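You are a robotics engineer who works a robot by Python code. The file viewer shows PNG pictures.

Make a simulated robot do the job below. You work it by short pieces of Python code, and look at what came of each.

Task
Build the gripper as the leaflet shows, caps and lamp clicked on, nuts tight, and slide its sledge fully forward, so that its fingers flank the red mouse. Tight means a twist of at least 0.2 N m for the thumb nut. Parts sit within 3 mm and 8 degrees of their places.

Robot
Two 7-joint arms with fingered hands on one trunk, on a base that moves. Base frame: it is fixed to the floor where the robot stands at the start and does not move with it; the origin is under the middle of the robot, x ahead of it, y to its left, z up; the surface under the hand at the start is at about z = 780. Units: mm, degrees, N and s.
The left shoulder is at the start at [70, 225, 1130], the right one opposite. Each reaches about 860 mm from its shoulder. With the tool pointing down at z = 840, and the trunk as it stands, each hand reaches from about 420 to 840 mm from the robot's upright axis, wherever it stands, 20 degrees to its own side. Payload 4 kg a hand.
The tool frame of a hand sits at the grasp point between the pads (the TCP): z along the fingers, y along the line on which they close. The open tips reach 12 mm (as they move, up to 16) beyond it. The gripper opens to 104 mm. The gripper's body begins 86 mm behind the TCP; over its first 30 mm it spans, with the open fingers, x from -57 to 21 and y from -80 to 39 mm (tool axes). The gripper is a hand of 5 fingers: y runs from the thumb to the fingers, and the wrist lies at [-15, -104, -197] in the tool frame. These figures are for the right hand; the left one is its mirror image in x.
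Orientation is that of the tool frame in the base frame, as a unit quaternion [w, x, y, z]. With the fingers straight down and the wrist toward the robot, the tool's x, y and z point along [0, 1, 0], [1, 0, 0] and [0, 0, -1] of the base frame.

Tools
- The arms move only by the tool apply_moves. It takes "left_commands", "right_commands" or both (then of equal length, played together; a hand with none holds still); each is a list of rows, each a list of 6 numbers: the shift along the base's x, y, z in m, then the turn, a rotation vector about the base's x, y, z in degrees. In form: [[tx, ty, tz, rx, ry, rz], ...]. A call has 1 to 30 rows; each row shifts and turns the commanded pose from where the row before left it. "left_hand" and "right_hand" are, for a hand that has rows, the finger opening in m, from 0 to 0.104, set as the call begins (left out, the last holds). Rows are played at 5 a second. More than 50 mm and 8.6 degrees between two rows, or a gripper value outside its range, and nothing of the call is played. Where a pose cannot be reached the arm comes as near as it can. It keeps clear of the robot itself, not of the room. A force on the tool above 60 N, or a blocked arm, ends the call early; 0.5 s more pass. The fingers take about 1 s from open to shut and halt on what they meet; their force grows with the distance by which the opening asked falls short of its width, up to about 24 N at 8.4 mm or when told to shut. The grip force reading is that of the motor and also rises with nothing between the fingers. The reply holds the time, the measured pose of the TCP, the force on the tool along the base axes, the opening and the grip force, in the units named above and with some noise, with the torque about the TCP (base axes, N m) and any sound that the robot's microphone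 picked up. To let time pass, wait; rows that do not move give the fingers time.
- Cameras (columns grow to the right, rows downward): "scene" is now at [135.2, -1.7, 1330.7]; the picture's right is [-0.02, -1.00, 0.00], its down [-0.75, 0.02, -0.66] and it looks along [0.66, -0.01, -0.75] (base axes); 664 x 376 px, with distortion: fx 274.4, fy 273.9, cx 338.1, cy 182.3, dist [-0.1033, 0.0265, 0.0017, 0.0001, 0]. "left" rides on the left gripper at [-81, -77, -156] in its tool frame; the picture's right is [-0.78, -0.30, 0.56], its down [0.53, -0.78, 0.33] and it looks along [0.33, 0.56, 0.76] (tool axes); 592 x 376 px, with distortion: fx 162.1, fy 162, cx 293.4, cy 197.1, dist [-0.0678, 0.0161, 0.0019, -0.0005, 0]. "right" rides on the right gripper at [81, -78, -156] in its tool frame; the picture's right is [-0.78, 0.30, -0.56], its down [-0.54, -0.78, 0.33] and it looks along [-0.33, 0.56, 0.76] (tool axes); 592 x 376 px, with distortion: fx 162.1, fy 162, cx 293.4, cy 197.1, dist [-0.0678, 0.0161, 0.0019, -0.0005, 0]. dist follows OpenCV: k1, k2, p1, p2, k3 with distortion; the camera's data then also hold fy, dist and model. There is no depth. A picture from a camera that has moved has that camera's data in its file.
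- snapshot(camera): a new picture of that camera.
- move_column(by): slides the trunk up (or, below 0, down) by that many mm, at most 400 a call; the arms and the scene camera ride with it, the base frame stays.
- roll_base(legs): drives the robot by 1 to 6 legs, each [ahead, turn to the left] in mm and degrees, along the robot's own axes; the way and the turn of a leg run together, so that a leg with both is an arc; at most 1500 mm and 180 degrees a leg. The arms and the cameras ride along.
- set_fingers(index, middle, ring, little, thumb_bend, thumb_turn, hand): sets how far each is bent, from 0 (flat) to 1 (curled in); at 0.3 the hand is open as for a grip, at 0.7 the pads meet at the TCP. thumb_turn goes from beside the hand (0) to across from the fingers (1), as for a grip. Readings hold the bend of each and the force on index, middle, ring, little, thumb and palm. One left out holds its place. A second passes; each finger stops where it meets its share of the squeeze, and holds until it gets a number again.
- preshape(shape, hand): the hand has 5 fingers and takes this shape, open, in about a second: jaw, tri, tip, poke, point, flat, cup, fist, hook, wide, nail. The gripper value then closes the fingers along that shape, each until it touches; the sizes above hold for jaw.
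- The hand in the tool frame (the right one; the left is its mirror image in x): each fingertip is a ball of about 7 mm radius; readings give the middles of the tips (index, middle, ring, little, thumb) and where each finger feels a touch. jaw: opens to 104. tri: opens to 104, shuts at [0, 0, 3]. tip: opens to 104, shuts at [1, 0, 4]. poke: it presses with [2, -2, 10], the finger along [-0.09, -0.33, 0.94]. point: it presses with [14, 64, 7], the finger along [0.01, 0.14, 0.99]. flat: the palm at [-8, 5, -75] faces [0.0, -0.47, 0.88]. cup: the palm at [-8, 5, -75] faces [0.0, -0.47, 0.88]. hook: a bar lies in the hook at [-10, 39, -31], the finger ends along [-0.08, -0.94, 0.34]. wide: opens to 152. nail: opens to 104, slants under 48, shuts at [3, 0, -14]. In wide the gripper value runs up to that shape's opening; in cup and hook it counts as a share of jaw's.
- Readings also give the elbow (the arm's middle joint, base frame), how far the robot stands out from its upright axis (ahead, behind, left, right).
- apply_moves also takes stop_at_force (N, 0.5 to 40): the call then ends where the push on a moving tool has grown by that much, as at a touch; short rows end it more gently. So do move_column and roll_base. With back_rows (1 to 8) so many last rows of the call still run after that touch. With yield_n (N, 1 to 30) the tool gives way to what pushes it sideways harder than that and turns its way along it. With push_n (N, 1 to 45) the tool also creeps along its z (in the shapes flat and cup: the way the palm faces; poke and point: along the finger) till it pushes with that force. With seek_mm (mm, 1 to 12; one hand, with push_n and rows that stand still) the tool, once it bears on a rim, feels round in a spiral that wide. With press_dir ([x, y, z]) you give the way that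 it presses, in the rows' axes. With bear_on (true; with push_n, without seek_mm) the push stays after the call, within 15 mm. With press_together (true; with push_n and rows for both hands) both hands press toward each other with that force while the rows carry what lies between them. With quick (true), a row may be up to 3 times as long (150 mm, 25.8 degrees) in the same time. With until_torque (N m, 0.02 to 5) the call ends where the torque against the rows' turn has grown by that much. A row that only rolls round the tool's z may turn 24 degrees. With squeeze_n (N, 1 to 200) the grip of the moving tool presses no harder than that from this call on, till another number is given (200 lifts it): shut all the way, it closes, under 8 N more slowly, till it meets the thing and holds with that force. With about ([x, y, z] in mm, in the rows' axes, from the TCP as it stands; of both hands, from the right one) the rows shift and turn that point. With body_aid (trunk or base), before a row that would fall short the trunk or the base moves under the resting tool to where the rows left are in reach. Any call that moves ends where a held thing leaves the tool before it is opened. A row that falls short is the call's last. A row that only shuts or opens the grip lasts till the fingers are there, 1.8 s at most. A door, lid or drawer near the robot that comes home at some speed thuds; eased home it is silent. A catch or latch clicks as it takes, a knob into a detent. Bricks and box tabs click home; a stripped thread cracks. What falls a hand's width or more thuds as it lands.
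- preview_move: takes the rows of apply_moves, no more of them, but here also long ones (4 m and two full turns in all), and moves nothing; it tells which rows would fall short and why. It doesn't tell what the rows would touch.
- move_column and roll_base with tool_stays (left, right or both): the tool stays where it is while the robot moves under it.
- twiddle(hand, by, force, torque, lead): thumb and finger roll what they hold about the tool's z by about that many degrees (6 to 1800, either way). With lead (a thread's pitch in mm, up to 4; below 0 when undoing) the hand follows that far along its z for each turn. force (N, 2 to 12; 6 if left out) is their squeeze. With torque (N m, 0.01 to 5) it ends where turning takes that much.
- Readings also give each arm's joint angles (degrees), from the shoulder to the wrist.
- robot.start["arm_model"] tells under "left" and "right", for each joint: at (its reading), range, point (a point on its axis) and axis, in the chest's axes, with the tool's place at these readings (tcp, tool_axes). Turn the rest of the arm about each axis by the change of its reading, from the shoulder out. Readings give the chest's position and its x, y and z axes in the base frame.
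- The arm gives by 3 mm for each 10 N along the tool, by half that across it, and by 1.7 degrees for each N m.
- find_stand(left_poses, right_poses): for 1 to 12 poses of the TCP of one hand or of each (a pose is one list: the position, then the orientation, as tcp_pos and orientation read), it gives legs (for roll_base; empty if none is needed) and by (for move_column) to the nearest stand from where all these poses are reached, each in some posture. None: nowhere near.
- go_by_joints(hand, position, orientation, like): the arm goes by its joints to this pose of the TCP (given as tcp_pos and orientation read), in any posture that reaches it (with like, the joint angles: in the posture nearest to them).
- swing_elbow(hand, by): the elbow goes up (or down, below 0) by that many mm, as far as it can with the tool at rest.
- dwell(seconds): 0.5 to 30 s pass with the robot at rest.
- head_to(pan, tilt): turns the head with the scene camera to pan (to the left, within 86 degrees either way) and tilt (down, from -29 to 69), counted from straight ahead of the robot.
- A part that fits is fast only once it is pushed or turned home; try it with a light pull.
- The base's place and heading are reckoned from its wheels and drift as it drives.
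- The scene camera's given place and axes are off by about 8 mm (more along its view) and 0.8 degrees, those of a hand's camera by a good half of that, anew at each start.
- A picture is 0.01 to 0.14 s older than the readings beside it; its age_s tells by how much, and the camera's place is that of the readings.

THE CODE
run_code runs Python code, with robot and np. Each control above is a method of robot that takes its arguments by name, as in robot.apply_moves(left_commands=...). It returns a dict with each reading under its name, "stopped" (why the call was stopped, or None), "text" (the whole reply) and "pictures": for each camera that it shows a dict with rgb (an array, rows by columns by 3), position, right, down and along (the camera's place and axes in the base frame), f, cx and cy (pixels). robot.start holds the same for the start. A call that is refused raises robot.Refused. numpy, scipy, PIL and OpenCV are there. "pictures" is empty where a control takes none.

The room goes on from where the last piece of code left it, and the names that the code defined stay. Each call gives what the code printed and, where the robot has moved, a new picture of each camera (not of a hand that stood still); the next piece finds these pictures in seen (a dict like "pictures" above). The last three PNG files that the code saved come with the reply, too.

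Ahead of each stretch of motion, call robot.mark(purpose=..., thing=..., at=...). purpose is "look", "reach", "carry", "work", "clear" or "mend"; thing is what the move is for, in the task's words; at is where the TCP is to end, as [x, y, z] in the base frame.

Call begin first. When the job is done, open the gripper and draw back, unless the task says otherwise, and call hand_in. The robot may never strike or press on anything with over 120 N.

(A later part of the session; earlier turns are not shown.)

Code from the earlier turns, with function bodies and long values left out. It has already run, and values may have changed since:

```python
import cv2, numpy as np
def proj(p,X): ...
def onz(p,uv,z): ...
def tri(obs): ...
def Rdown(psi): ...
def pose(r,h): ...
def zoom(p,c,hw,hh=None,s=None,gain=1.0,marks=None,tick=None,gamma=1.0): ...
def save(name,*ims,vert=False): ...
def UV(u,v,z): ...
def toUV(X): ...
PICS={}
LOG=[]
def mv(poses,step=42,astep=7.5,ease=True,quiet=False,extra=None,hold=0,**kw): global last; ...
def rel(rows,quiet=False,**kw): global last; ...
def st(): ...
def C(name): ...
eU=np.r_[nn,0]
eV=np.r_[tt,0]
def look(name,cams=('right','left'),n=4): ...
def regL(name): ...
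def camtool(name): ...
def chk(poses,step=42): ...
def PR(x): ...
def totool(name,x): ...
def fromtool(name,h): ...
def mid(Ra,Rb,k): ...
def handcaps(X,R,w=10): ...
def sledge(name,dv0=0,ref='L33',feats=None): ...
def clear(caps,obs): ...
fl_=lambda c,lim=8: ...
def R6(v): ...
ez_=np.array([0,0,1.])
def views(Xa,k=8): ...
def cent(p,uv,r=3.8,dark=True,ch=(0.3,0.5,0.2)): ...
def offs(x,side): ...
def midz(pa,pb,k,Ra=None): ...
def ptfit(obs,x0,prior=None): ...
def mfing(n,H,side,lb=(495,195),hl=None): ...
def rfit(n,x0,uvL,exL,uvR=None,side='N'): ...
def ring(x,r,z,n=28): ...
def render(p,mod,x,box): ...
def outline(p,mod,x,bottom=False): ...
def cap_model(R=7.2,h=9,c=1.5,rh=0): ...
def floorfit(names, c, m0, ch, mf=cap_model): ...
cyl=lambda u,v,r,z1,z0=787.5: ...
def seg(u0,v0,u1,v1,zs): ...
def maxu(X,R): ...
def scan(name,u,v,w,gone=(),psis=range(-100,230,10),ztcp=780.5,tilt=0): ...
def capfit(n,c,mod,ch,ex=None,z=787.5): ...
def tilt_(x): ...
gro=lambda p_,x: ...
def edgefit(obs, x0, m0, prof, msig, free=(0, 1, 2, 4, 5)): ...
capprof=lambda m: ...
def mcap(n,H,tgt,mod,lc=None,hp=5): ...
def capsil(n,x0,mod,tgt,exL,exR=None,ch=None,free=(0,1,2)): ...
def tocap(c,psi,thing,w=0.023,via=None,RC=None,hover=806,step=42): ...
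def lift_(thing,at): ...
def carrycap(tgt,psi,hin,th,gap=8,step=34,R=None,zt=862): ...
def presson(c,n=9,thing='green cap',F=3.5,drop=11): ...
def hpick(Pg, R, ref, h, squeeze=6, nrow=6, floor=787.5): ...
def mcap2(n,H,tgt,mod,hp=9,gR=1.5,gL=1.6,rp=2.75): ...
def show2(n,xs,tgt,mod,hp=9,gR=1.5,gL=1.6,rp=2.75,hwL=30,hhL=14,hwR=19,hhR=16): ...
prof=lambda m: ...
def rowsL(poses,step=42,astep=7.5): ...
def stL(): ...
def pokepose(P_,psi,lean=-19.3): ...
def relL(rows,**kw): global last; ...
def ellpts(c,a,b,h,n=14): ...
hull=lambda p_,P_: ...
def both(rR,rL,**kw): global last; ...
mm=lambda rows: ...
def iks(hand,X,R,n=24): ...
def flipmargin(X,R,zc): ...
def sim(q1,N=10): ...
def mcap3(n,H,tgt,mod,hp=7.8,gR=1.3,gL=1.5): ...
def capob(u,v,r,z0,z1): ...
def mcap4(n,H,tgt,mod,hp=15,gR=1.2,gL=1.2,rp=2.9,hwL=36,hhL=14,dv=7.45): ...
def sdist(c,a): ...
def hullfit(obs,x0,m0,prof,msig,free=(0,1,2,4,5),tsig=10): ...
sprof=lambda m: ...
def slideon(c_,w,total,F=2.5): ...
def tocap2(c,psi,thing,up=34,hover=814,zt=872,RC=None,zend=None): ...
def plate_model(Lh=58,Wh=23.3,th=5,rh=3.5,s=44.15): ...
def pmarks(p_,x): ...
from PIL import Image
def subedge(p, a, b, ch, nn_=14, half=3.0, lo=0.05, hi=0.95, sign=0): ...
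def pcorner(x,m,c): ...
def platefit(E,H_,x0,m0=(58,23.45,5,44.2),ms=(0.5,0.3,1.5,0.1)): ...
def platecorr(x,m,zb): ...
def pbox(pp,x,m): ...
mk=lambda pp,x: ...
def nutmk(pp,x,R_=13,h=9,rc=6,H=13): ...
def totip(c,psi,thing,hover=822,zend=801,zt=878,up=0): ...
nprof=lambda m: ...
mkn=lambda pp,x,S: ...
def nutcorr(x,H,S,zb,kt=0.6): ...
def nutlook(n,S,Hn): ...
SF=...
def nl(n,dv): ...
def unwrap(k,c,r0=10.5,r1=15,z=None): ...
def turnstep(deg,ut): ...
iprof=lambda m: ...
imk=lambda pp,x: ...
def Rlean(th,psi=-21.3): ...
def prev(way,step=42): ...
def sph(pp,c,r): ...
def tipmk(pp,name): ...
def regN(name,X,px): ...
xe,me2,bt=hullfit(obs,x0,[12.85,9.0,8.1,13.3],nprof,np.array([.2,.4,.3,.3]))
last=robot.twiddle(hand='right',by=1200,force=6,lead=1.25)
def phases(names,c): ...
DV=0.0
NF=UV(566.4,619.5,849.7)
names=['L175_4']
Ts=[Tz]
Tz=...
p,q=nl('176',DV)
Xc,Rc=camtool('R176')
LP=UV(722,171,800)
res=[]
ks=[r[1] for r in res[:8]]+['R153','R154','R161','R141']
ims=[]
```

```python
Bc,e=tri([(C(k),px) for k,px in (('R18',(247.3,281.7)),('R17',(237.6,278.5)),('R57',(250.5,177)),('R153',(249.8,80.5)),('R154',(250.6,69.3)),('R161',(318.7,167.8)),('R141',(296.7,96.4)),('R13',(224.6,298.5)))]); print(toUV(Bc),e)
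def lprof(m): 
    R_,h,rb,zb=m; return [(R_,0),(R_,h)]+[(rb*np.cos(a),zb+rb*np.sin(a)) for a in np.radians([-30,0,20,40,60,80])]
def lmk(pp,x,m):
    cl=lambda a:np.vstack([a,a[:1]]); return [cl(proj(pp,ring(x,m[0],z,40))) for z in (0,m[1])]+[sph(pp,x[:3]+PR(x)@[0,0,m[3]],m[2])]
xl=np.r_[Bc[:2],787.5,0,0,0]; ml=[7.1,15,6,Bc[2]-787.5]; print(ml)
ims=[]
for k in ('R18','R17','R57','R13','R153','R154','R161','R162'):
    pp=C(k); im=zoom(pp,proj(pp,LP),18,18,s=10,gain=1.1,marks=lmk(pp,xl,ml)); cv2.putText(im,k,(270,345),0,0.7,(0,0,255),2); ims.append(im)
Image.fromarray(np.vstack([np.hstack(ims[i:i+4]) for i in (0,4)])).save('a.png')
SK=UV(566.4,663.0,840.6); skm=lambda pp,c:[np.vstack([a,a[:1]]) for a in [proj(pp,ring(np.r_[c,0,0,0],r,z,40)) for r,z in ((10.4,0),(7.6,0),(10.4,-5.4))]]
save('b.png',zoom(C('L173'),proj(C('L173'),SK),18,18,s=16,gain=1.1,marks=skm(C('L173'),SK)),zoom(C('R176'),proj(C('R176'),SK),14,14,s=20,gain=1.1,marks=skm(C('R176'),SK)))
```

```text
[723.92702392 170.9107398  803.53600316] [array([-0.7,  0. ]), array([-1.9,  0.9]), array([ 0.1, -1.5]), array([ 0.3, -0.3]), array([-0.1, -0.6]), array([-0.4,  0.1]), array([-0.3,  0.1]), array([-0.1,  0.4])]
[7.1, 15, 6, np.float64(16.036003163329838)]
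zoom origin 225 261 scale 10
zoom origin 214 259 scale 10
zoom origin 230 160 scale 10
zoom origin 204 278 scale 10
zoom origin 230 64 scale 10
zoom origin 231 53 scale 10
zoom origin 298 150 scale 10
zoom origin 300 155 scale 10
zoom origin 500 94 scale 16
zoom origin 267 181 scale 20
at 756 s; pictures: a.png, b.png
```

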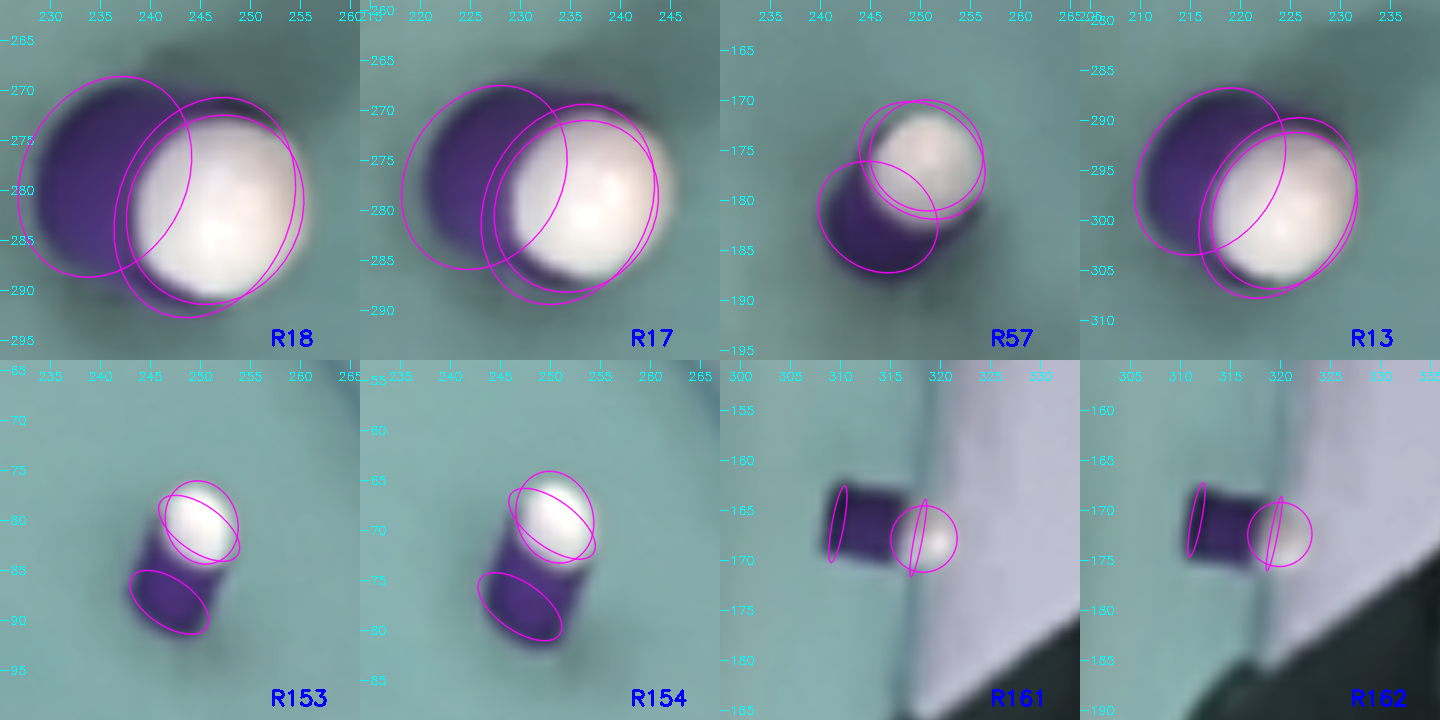

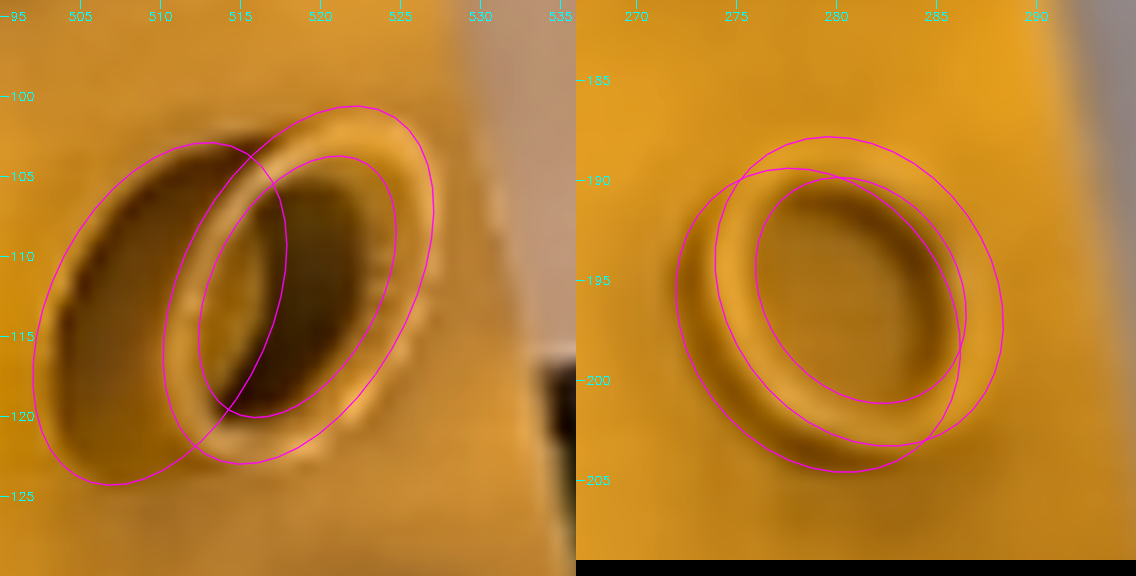

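```python
for r in LOG:
    t=r.get('right_touch')
    if t and t[0] and t[4] and r.get('right_shape')=='nail' and 250<r['time']<425:
        print(r['time'],'z %.1f'%r['right_tcp_pos'][2],'w',r['right_gripper_width'],'g',r['right_grasp_force'],r['right_fingertips'][0],r['right_fingertips'][4],t[0],t[4],'Fz',r['right_contact_force'][2],'SNAP' if 'snap' in r['text'] else '')
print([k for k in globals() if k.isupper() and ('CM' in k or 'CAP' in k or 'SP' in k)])
```

```text
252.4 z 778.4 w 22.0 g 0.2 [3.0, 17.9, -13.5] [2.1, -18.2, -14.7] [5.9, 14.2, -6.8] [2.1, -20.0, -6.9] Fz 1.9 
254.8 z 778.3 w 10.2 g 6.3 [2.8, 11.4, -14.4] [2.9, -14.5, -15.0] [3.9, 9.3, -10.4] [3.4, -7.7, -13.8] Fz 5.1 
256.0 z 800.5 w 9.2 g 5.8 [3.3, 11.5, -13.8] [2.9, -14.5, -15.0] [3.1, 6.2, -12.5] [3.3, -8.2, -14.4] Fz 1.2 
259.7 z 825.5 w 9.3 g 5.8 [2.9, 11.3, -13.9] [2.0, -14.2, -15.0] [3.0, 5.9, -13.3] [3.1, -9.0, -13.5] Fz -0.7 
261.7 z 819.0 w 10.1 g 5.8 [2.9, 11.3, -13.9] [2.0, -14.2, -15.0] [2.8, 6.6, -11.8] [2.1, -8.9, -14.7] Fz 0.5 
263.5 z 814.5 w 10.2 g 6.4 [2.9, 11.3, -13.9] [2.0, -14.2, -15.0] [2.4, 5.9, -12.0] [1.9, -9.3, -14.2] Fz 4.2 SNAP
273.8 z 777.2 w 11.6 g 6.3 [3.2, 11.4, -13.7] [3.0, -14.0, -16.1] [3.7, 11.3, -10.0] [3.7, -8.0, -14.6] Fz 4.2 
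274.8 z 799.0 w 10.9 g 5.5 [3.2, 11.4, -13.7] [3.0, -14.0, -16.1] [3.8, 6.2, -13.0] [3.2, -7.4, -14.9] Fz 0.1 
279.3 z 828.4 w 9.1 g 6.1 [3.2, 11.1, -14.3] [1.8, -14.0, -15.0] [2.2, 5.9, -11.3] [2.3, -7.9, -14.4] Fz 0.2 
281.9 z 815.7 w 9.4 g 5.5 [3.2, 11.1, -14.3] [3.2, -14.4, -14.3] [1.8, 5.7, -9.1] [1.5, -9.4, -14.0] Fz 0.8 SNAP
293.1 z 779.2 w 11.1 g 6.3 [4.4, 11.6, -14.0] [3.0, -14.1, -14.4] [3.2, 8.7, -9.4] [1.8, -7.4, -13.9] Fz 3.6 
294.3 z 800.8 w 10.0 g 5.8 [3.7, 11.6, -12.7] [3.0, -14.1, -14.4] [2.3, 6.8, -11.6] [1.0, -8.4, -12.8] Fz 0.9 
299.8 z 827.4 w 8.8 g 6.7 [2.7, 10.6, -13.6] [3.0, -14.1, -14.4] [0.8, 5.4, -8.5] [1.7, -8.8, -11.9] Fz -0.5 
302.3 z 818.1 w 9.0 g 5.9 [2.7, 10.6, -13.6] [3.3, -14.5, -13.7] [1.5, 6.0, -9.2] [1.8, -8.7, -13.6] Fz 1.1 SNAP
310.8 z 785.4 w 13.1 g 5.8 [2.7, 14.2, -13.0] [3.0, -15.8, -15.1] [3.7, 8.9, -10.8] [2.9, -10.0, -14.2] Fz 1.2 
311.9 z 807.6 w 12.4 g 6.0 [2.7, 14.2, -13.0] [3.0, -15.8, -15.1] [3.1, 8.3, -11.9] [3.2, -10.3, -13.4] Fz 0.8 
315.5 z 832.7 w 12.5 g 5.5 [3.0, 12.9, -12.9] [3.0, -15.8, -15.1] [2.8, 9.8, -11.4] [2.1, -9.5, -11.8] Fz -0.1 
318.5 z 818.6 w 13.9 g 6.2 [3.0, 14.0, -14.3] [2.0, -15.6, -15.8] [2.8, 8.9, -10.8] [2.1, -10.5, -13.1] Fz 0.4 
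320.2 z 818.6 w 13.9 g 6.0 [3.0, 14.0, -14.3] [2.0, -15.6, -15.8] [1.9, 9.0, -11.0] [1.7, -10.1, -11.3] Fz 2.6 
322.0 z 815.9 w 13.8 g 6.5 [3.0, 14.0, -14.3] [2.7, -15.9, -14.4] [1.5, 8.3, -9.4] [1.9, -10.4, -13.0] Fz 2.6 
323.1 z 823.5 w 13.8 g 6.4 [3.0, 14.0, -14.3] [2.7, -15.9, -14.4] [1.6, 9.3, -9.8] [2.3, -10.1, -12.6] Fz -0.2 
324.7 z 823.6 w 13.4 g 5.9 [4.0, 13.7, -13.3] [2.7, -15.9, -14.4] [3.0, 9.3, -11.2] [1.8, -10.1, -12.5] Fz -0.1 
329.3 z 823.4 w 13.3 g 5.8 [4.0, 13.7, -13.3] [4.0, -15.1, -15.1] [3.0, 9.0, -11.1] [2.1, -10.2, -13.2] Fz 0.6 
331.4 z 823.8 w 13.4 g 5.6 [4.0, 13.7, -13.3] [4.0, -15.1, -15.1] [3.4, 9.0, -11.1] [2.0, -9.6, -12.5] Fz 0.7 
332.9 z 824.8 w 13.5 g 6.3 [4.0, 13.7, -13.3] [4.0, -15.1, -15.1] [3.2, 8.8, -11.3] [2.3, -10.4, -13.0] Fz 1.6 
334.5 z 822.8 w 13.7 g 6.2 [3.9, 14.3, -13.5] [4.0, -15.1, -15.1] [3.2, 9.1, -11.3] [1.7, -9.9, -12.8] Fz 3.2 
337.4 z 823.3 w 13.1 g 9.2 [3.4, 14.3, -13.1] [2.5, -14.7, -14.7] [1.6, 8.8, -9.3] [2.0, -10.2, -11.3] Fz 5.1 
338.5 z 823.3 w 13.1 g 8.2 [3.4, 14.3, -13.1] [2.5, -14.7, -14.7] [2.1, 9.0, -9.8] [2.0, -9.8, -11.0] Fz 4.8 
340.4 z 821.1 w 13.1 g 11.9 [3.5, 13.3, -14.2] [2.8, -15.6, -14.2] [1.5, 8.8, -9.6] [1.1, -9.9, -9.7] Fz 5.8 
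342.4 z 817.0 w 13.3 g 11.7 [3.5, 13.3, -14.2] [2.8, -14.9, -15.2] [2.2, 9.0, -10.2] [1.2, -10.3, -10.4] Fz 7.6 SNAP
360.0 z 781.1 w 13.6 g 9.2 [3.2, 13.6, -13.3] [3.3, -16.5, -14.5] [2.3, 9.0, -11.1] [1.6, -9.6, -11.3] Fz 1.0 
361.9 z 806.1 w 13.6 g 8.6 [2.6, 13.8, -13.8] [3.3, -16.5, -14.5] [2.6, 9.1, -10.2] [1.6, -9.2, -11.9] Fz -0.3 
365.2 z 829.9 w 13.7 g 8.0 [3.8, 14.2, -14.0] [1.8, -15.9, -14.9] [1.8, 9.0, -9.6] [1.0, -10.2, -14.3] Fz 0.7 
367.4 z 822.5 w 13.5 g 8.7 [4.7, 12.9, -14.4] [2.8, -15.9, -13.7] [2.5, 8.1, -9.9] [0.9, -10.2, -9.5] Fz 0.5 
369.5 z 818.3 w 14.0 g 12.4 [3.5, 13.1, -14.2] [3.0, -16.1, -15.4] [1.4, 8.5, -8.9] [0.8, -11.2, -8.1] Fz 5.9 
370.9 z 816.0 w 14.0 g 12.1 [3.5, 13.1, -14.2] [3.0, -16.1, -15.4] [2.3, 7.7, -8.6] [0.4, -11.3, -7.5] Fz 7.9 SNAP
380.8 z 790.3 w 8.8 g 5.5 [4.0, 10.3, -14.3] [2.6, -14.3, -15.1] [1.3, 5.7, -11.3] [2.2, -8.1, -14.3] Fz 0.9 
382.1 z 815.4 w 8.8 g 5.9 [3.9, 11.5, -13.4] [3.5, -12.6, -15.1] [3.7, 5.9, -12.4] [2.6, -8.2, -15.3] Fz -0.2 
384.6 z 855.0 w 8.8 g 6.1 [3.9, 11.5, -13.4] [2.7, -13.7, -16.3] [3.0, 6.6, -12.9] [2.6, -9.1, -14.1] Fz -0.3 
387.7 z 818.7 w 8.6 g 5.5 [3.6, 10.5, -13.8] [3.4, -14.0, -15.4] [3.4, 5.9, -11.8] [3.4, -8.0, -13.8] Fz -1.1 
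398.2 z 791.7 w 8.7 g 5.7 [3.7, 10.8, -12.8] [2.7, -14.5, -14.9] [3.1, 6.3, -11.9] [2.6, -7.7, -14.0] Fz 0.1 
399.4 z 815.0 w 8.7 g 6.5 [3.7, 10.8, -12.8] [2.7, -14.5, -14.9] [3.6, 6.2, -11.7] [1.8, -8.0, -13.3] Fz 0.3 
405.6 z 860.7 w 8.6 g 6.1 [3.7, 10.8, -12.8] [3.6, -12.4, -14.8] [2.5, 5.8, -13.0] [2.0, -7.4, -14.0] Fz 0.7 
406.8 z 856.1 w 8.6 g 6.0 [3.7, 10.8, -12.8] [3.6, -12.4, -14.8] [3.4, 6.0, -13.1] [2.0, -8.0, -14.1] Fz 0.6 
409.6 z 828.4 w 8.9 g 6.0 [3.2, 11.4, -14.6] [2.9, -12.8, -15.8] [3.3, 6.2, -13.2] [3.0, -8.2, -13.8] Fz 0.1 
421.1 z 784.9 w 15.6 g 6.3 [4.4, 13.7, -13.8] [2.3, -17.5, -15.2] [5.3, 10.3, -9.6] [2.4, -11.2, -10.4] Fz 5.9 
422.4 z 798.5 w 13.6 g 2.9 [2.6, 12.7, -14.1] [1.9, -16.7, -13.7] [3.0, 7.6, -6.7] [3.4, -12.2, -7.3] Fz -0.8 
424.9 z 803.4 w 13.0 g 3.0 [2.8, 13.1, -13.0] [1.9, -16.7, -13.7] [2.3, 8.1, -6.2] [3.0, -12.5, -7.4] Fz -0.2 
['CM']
at 756 s; pictures: none, as the robot has not moved
```

```python
X0=pose(last,'right')[0]
robot.mark(purpose='clear',thing='thumb nut',at=[float(v) for v in X0+[0,0,36]])
rel([[0]*6,[0]*6,R6(ez_*1.0),R6(ez_*7),R6(ez_*14),R6(ez_*14)],right_hand=0.040)
LC=UV(723.8,171.0,787.5)
robot.mark(purpose='reach',thing='lamp',at=[float(v) for v in np.r_[LC[:2],786]])
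last=robot.preshape(shape='nail',hand='right'); LOG.append(last); st()
X0,R0c=pose(last,'right'); RC=Rdown(8); XC=np.r_[LC[:2],816]-RC@[2.8,-1,-14]*[1,1,0]
u=(XC-X0)*[1,1,0]; L_=np.linalg.norm(u); u/=L_
way=[(np.r_[X0[:2],886]+u*L_*0.3,mid(R0c,RC,0.3)),(np.r_[XC[:2],854]-u*80,mid(R0c,RC,0.88)),(XC+[0,0,15]-u*9,RC),(XC,RC)]
chk(way); mv(way,right_hand=0.024)
p,q=look('177'); q=regL('L177'); print(sledge('L177',0,feats={k:SF[k] for k in ('knobfoot',)}))
ml=[7.0,13.8,5.8,16.4]; xl=np.r_[LC,0,0,0]
save('a.png',zoom(p,proj(p,LC+[0,0,14]),30,30,s=13,gain=1.1,marks=lmk(p,xl,ml)+tipmk(p,'R177')),zoom(q,proj(q,LC+[0,0,18]),26,26,s=15,gain=1.1,marks=lmk(q,xl,ml)+tipmk(q,'R177')))
```

```text
t 759.7 stop: None | X [755.3 371.7 885.1] uv [568.7 620.7] psi 35.2 z [-0.007  0.004] F [-0.1, -0.4, 0.4] T [0.0, -0.02, -0.01] w 39.7 g 0.1
   tips [-0.5, 28.3, 3.3] [0.2, -28.6, 3.4] ff [0.0, 0.1, 0.0, 0.0, 0.0, 0.0] q [82.3, 21.5, -84.4, 95.4, 61.4, -63.0, 38.6] el [547.2, 16.9, 1065.2]
t 760.6 stop: None | X [755.4 371.5 885.1] uv [568.9 620.5] psi 35.2 z [-0.007  0.004] F [0.3, 0.6, -0.3] T [-0.01, -0.04, 0.01] w 101.8 g 0.1
   tips [1.6, 58.5, 2.8] [-0.1, -59.3, 2.4] ff [0.0, 0.0, 0.0, 0.0, 0.0, 0.0] q [82.3, 21.5, -84.4, 95.4, 61.4, -63.0, 38.6] el [547.2, 16.9, 1065.2]
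rows 14 max u [634, 640, 653, 666, 679, 692, 705, 717, 729, 742, 754, 766, 778, 782, 783]
every row is in reach
right fingertips at the last pose, as now bent (base frame): [[795.0, -98.0, 813.0], [734.0, -116.0, 863.0], [733.0, -132.0, 871.0], [734.0, -144.0, 877.0], [679.0, -114.0, 812.0]]
t 763.9 stop: None | X [ 736.9 -106.1  816. ] uv [725.1 168.8] psi 7.4 z [0.006 0.   ] F [-0.2, 0.3, 0.5] T [0.03, 0.0, -0.03] w 24.9 g 0.1
   tips [1.4, 20.0, -13.4] [1.9, -19.7, -14.8] ff [0.1, 0.0, 0.0, 0.1, 0.0, 0.1] q [68.6, 72.7, -79.5, 88.2, 80.9, -42.6, 5.0] el [332.6, -171.9, 1069.3]
reg L177 n 45 inl 38 med 0.17 d [-1.25  0.32 -0.32 -0.12 -0.05  0.1 ]
   knobfoot score 0.99 du -0.01 dv 1.63
[-0.00829324  1.63186543]
zoom origin 256 201 scale 13
zoom origin 594 239 scale 15
at 764 s; pictures: scene, right, a.png
```

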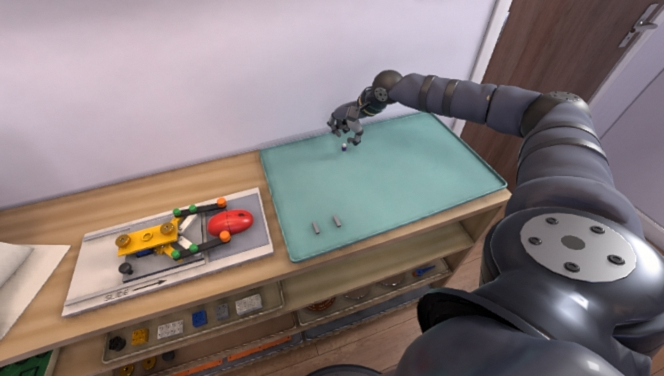

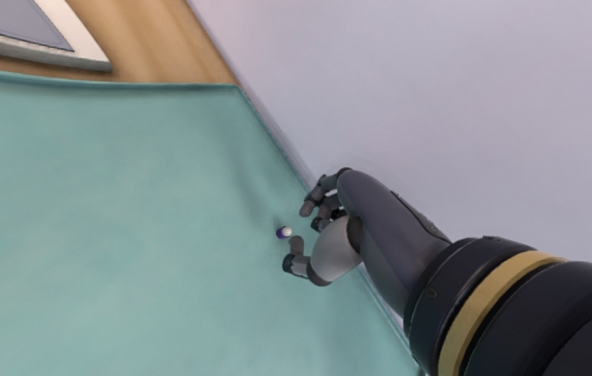

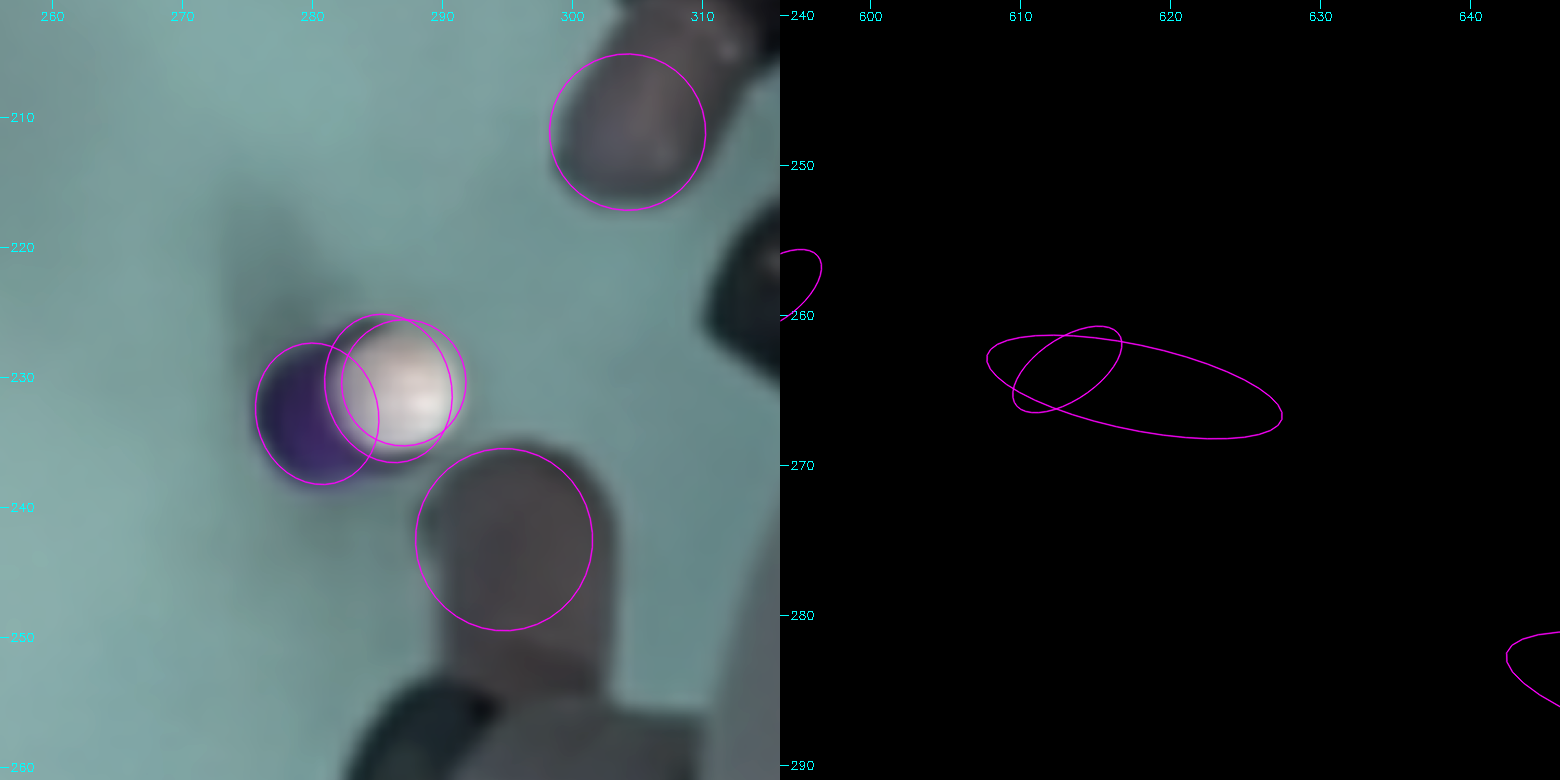

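```python
Pb=onz(p,(286.7,230.9),787.5+16.4); Pg=np.r_[Pb[:2],787.5+11.7]; print(toUV(Pg))
Xc,Rc=camtool('R177'); gl=np.array([2.7,-1.0,-14.2]); d=Rc@(Rc.T@(Pg-Xc)-gl); print(d)
dl=d*[1,1,0]*0.8; da=d*[0,0,1]
rel([R6(dl*a+da*b) for a,b in ((0.5,0.18),(0.35,0.27),(0.15,0.25),(0,0.17),(0,0.09),(0,0.04))],stop_at_force=2.5)
p,=look('178',('right',)); Xc,Rc=camtool('R178'); print('grip point in tool',Rc.T@(Pg-Xc))
xl=np.r_[Pg[:2],787.5,0,0,0]
save('a.png',zoom(p,(299,228),26,26,s=15,gain=1.2,marks=lmk(p,xl,ml)+tipmk(p,'R178')),zoom(p,(299,228),26,26,s=15,gain=1.2))
```

```text
[723.01016901 170.77716557 799.2       ]
[ -0.34904688  -0.20368266 -30.23977755]
t 765.6 stop: None | X [ 737.5 -106.4  783.6] uv [725.8 168.8] psi 7.5 z [0.006 0.   ] F [0.0, 0.1, -0.6] T [0.01, 0.0, 0.0] w 24.9 g 0.1
   tips [1.4, 20.0, -13.4] [1.9, -19.7, -14.8] ff [0.0, 0.0, 0.0, 0.0, 0.1, 0.0] q [67.5, 71.3, -83.3, 86.1, 80.6, -37.7, 5.1] el [334.1, -171.0, 1063.4]
grip point in tool [  3.45286636  -2.53998962 -15.71810729]
zoom origin 273 202 scale 15
zoom origin 273 202 scale 15
at 766 s; pictures: scene, right, a.png
```

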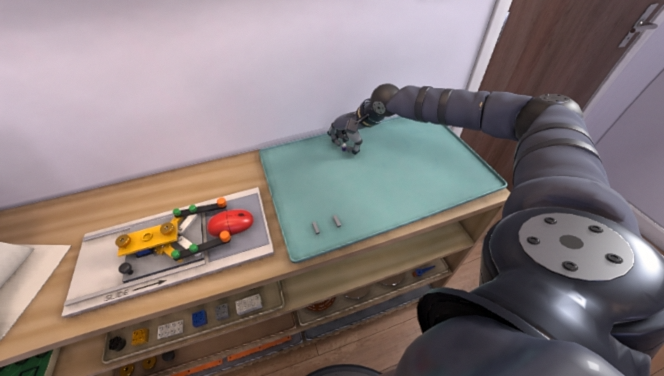

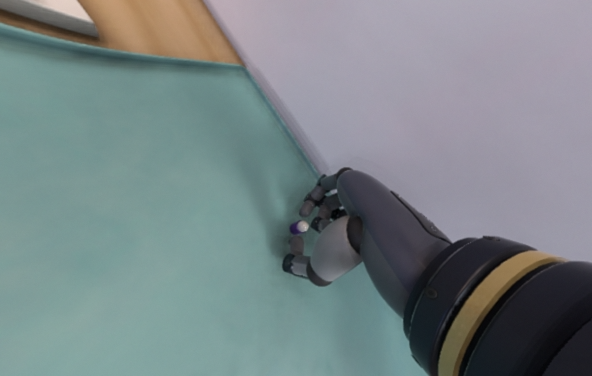

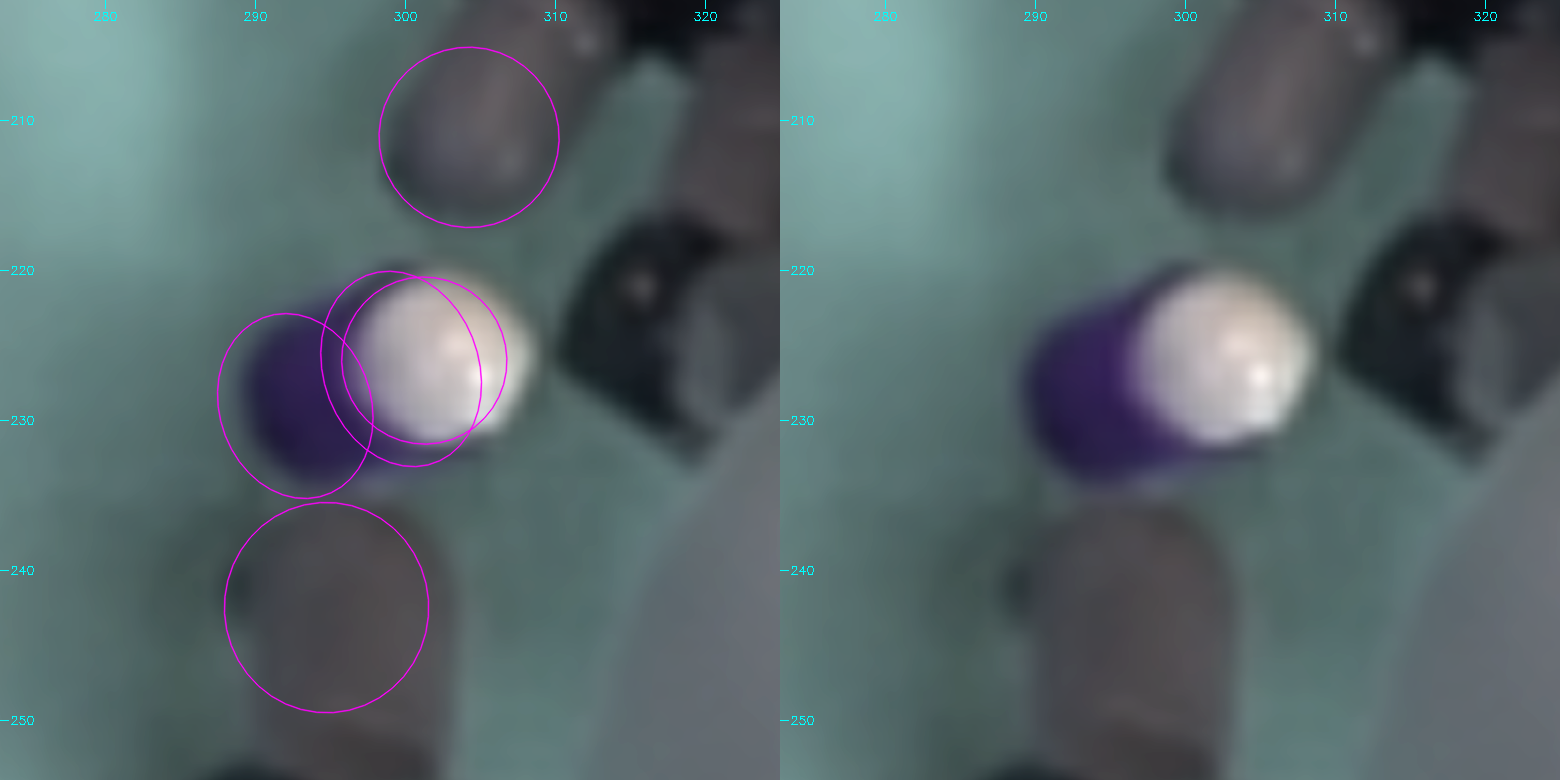

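```python
rel([R6(ez_*0.7),R6(ez_*0.6),[0]*6],right_hand=0.0,squeeze_n=5.5)
T_=last['right_touch']; assert T_[0] and T_[4]
zpick=pose(last,'right')[0][2]
p,=look('179',('right',))
DV=1.6; SK=UV(566.4,663.1+DV,840.6)
robot.mark(purpose='carry',thing='lamp',at=[float(v) for v in SK-[0,0,8]])
rel([R6(ez_*3),R6(ez_*7),R6(ez_*8+eV*1),R6(ez_*7+eV*3)])
p2,=look('180',('right',))
Xc,Rc=camtool('R179'); Pb=onz(p,cent(p,(302.5,225.6),7.5,dark=False),803.9); xl=np.r_[Pb[:2],787.5,0,0,0]; Hl=totool('R179',xl); print(Hl[0])
save('a.png',zoom(p,(299,228),24,24,s=15,gain=1.2,marks=lmk(p,xl,ml)),zoom(p2,(299,228),24,24,s=15,gain=1.2,marks=lmk(p2,fromtool('R180',Hl),ml)))
```

```text
t 767.5 stop: None | X [ 738.6 -105.5  784.9] uv [726.5 170. ] psi 7.4 z [0.006 0.   ] F [-0.4, 0.1, -0.2] T [0.01, 0.0, 0.01] w 9.4 g 5.6
   tips [3.2, 10.8, -14.1] [3.0, -14.9, -14.7] ff [4.7, 0.0, 0.0, 0.0, 4.6, 0.1] q [67.6, 71.4, -83.2, 86.2, 80.6, -37.8, 5.1] el [338.2, -173.4, 1066.2]
   >> right_touch: [[3.8, 5.4, -12.0], -, -, -, [3.6, -8.7, -13.6]]
t 768.7 stop: None | X [ 738.2 -102.6  809.8] uv [725.  172.6] psi 7.4 z [0.006 0.   ] F [0.2, 0.6, -0.2] T [-0.01, 0.0, -0.02] w 8.7 g 5.5
   tips [3.4, 10.9, -13.4] [3.0, -14.9, -14.7] ff [4.9, 0.1, 0.0, 0.1, 5.0, 0.1] q [69.6, 72.2, -81.7, 88.1, 80.4, -41.5, 6.0] el [336.9, -175.7, 1069.1]
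   >> right_touch: [[3.2, 5.5, -11.7], -, -, -, [2.9, -8.0, -14.2]]
[ 1.15833337 -0.75318591 -1.98737558]
zoom origin 275 204 scale 15
zoom origin 275 204 scale 15
at 769 s; pictures: scene, right, a.png
```

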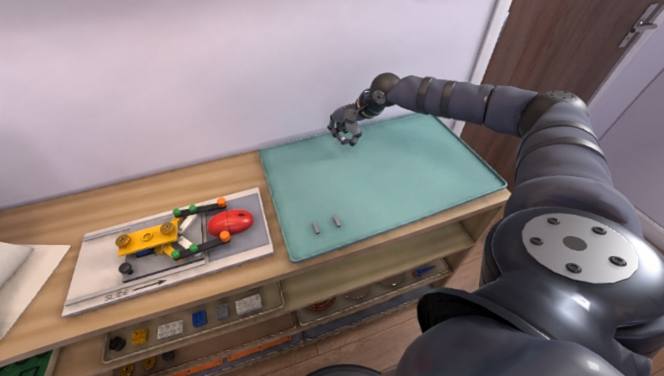

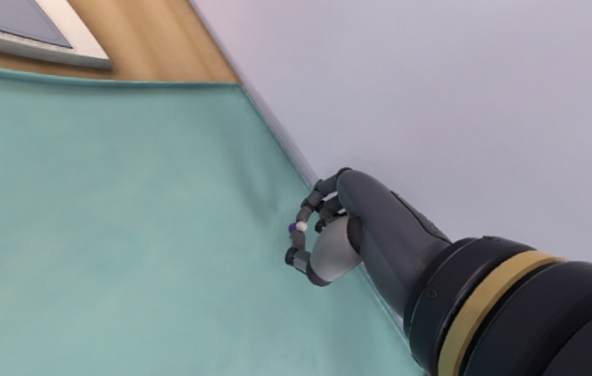

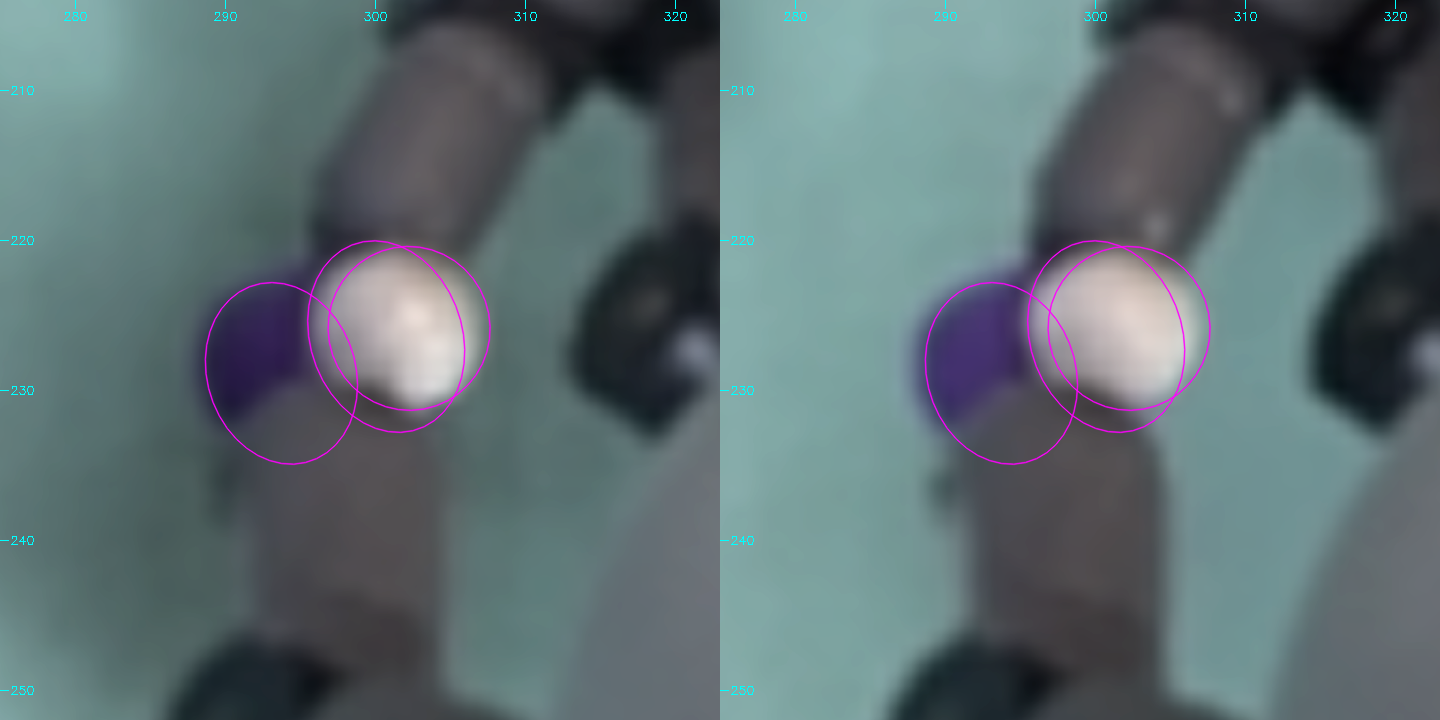

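```python
hl=np.array([2.2,-1.2,-2.2]); Rn=Rdown(15); Xn=SK+[0,0,8]-Rn@hl
X0,R0c=pose(last,'right'); u=(Xn-X0)*[1,1,0]; L_=np.linalg.norm(u); u/=L_
way=[(X0+[0,0,22]+u*25,R0c),(np.r_[X0[:2],868]+u*140,mid(R0c,Rn,0.35)),(np.r_[Xn[:2],880]-u*130,mid(R0c,Rn,0.85)),(np.r_[Xn[:2],878]-u*40,Rn),(Xn+[0,0,19]-u*7,Rn),(Xn+[0,0,7]-u*0.5,Rn),(Xn,Rn)]
print(fl_(clear(handcaps(Xn-[0,0,13.4],Rn,9),{'nF':[(UV(566.4,619.5+DV,845)+r*(np.cos(a)*eU+np.sin(a)*eV),4.7) for r in (0,8.5) for a in np.arange(0,6.28,0.4)],'nR':[(UV(566.4,707.8+DV,845)+r*(np.cos(a)*eU+np.sin(a)*eV),4.7) for r in (0,8.5) for a in np.arange(0,6.28,0.4)]}),20))
chk(way,34); mv(way,step=34)
p,q=nl('181',DV)
x0=fromtool('R181',(hl,Rdown(0).T)); print(toUV(x0[:3]))
save('a.png',zoom(p,(294,229),24,24,s=15,gain=1.2,marks=lmk(p,x0,ml)+skm(p,SK)),zoom(p,(294,229),24,24,s=15,gain=1.2))
lc=proj(q,x0[:3]+[0,0,4])
save('b.png',zoom(q,lc,44,30,s=9,gain=1.2,marks=lmk(q,x0,ml)+skm(q,SK)),zoom(q,lc,44,30,s=9,gain=1.2))
```

```text
{'nF': (13.7, 4), 'nR': (13.6, 1)}
rows 19 max u [781, 778, 770, 761, 752, 743, 734, 725, 715, 706, 696, 687, 677, 668, 658, 649, 640, 631, 629, 628]
every row is in reach
right fingertips at the last pose, as now bent (base frame): [[781.0, 417.0, 860.0], [770.0, 403.0, 905.0], [773.0, 386.0, 912.0], [775.0, 375.0, 917.0], [757.0, 411.0, 862.0]]
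t 770.0 stop: stopped in row 5 (right hand): the held thing left the tool; the commanded pose is now the measured one | X [742.8 -29.2 852.9] uv [702.7 242.6] psi 8.8 z [0.011 0.001] F [0.5, -0.2, -0.4] T [0.03, 0.04, 0.02] w 0.0 g 3.6
   tips [4.2, 5.0, -12.4] [2.5, -8.4, -14.7] ff [0.0, 0.0, 0.0, 0.0, 0.1, 0.0] q [76.5, 69.9, -82.7, 99.0, 71.9, -49.6, 20.9] el [351.2, -167.8, 1076.5]
   >> stopped in row 5 (right hand): the held thing left the tool; the commanded pose is now the measured one
reg L181 n 45 inl 37 med 0.14 d [-1.82 -0.15 -0.04  0.02 -0.04 -0.  ]
   knobfoot score 0.99 du 0.27 dv 1.44
cam tool [702.69 242.68 853.48] sledge [0.26677043 1.44147895]
[700.52883016 243.96717712 855.66579282]
zoom origin 270 205 scale 15
zoom origin 270 205 scale 15
zoom origin 691 251 scale 9
zoom origin 691 251 scale 9
at 770 s; pictures: scene, right, a.png, b.png
```

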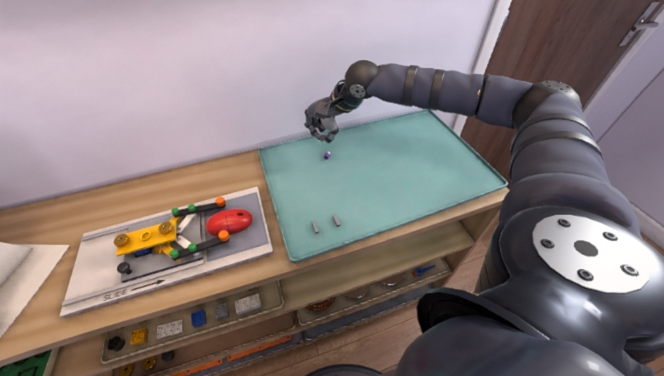

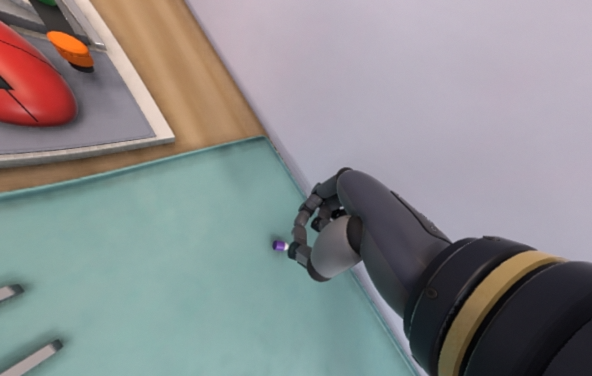

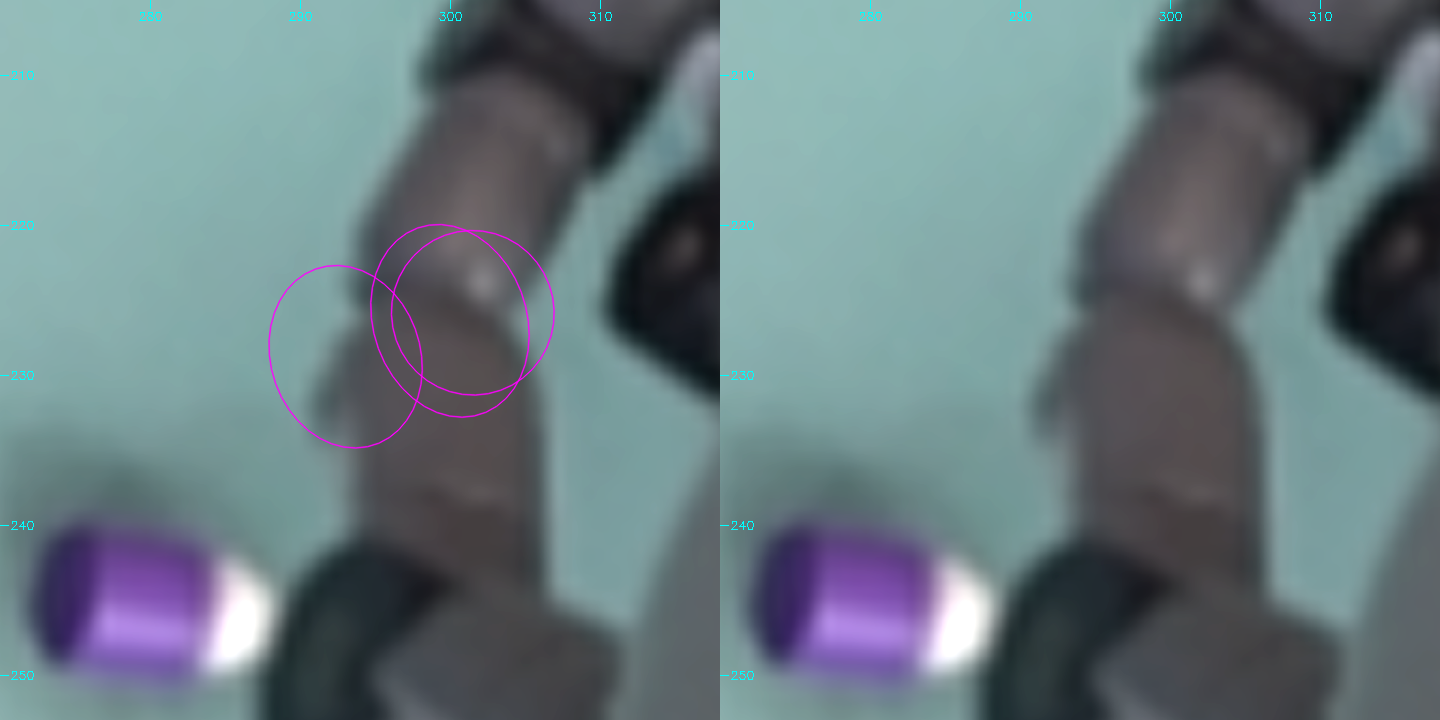

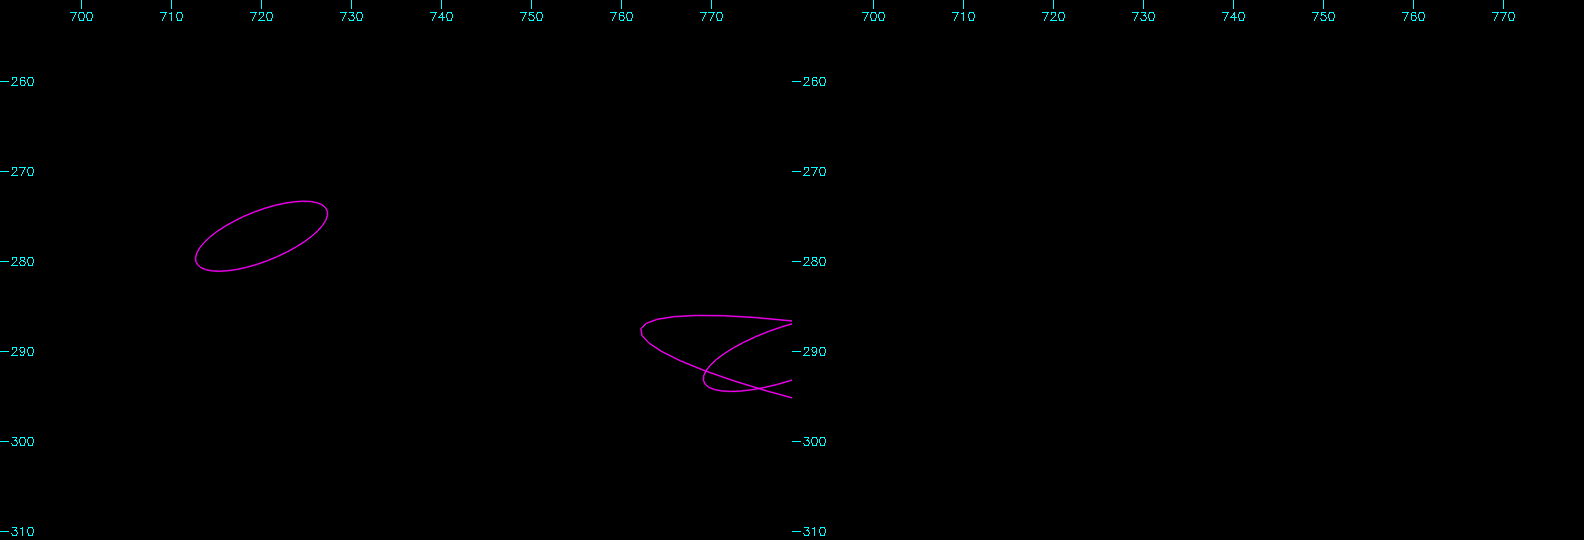

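```python
p,s=look('182',('right','scene'),n=8)
a=onz(p,(274.4,245),794.4); b=onz(p,(284.8,246),794.4); print(toUV(a),toUV(b))
def lampmodel(z):
    c=UV(z[0],z[1],787.5+z[3]); ax=np.cos(np.radians(z[2]))*eU+np.sin(np.radians(z[2]))*eV; return c,ax
def circ(c,ax,r,n=90):
    e1=np.cross(ax,[0.1,0.2,1]); e1/=np.linalg.norm(e1); e2=np.cross(ax,e1); t=np.linspace(0,2*np.pi,n,endpoint=False); return c+r*(np.cos(t)[:,None]*e1+np.sin(t)[:,None]*e2)
def lampmk(pp,c,ax,m):
    cl=lambda a:np.vstack([a,a[:1]]); return [cl(proj(pp,circ(c+ax*h,ax,m[0]))) for h in (0,m[1])]+[sph(pp,c+ax*m[3],m[2])]
az=np.degrees(np.arctan2((b-a)@eV,(b-a)@eU)); print(az,np.linalg.norm(b-a))
c,ax=lampmodel([*toUV(a)[:2],az,6.9])
save('a.png',zoom(p,(280,245),13,11,s=28,gain=1.1,marks=lampmk(p,c,ax,ml)),zoom(p,(280,245),13,11,s=28,gain=1.1))
save('b.png',*[zoom(C(k),px,11,11,s=22,gain=1.2) for k,px in (('R161',(315,167)),('R162',(317,171)),('R178',(298,227)))])
```

```text
[700.04837394 230.6886523  794.4       ] [713.36030041 219.52140901 794.4       ]
-39.99295420758599 17.37569304763397
zoom origin 267 234 scale 28
zoom origin 267 234 scale 28
zoom origin 304 156 scale 22
zoom origin 306 160 scale 22
zoom origin 287 216 scale 22
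at 770 s; pictures: a.png, b.png
```

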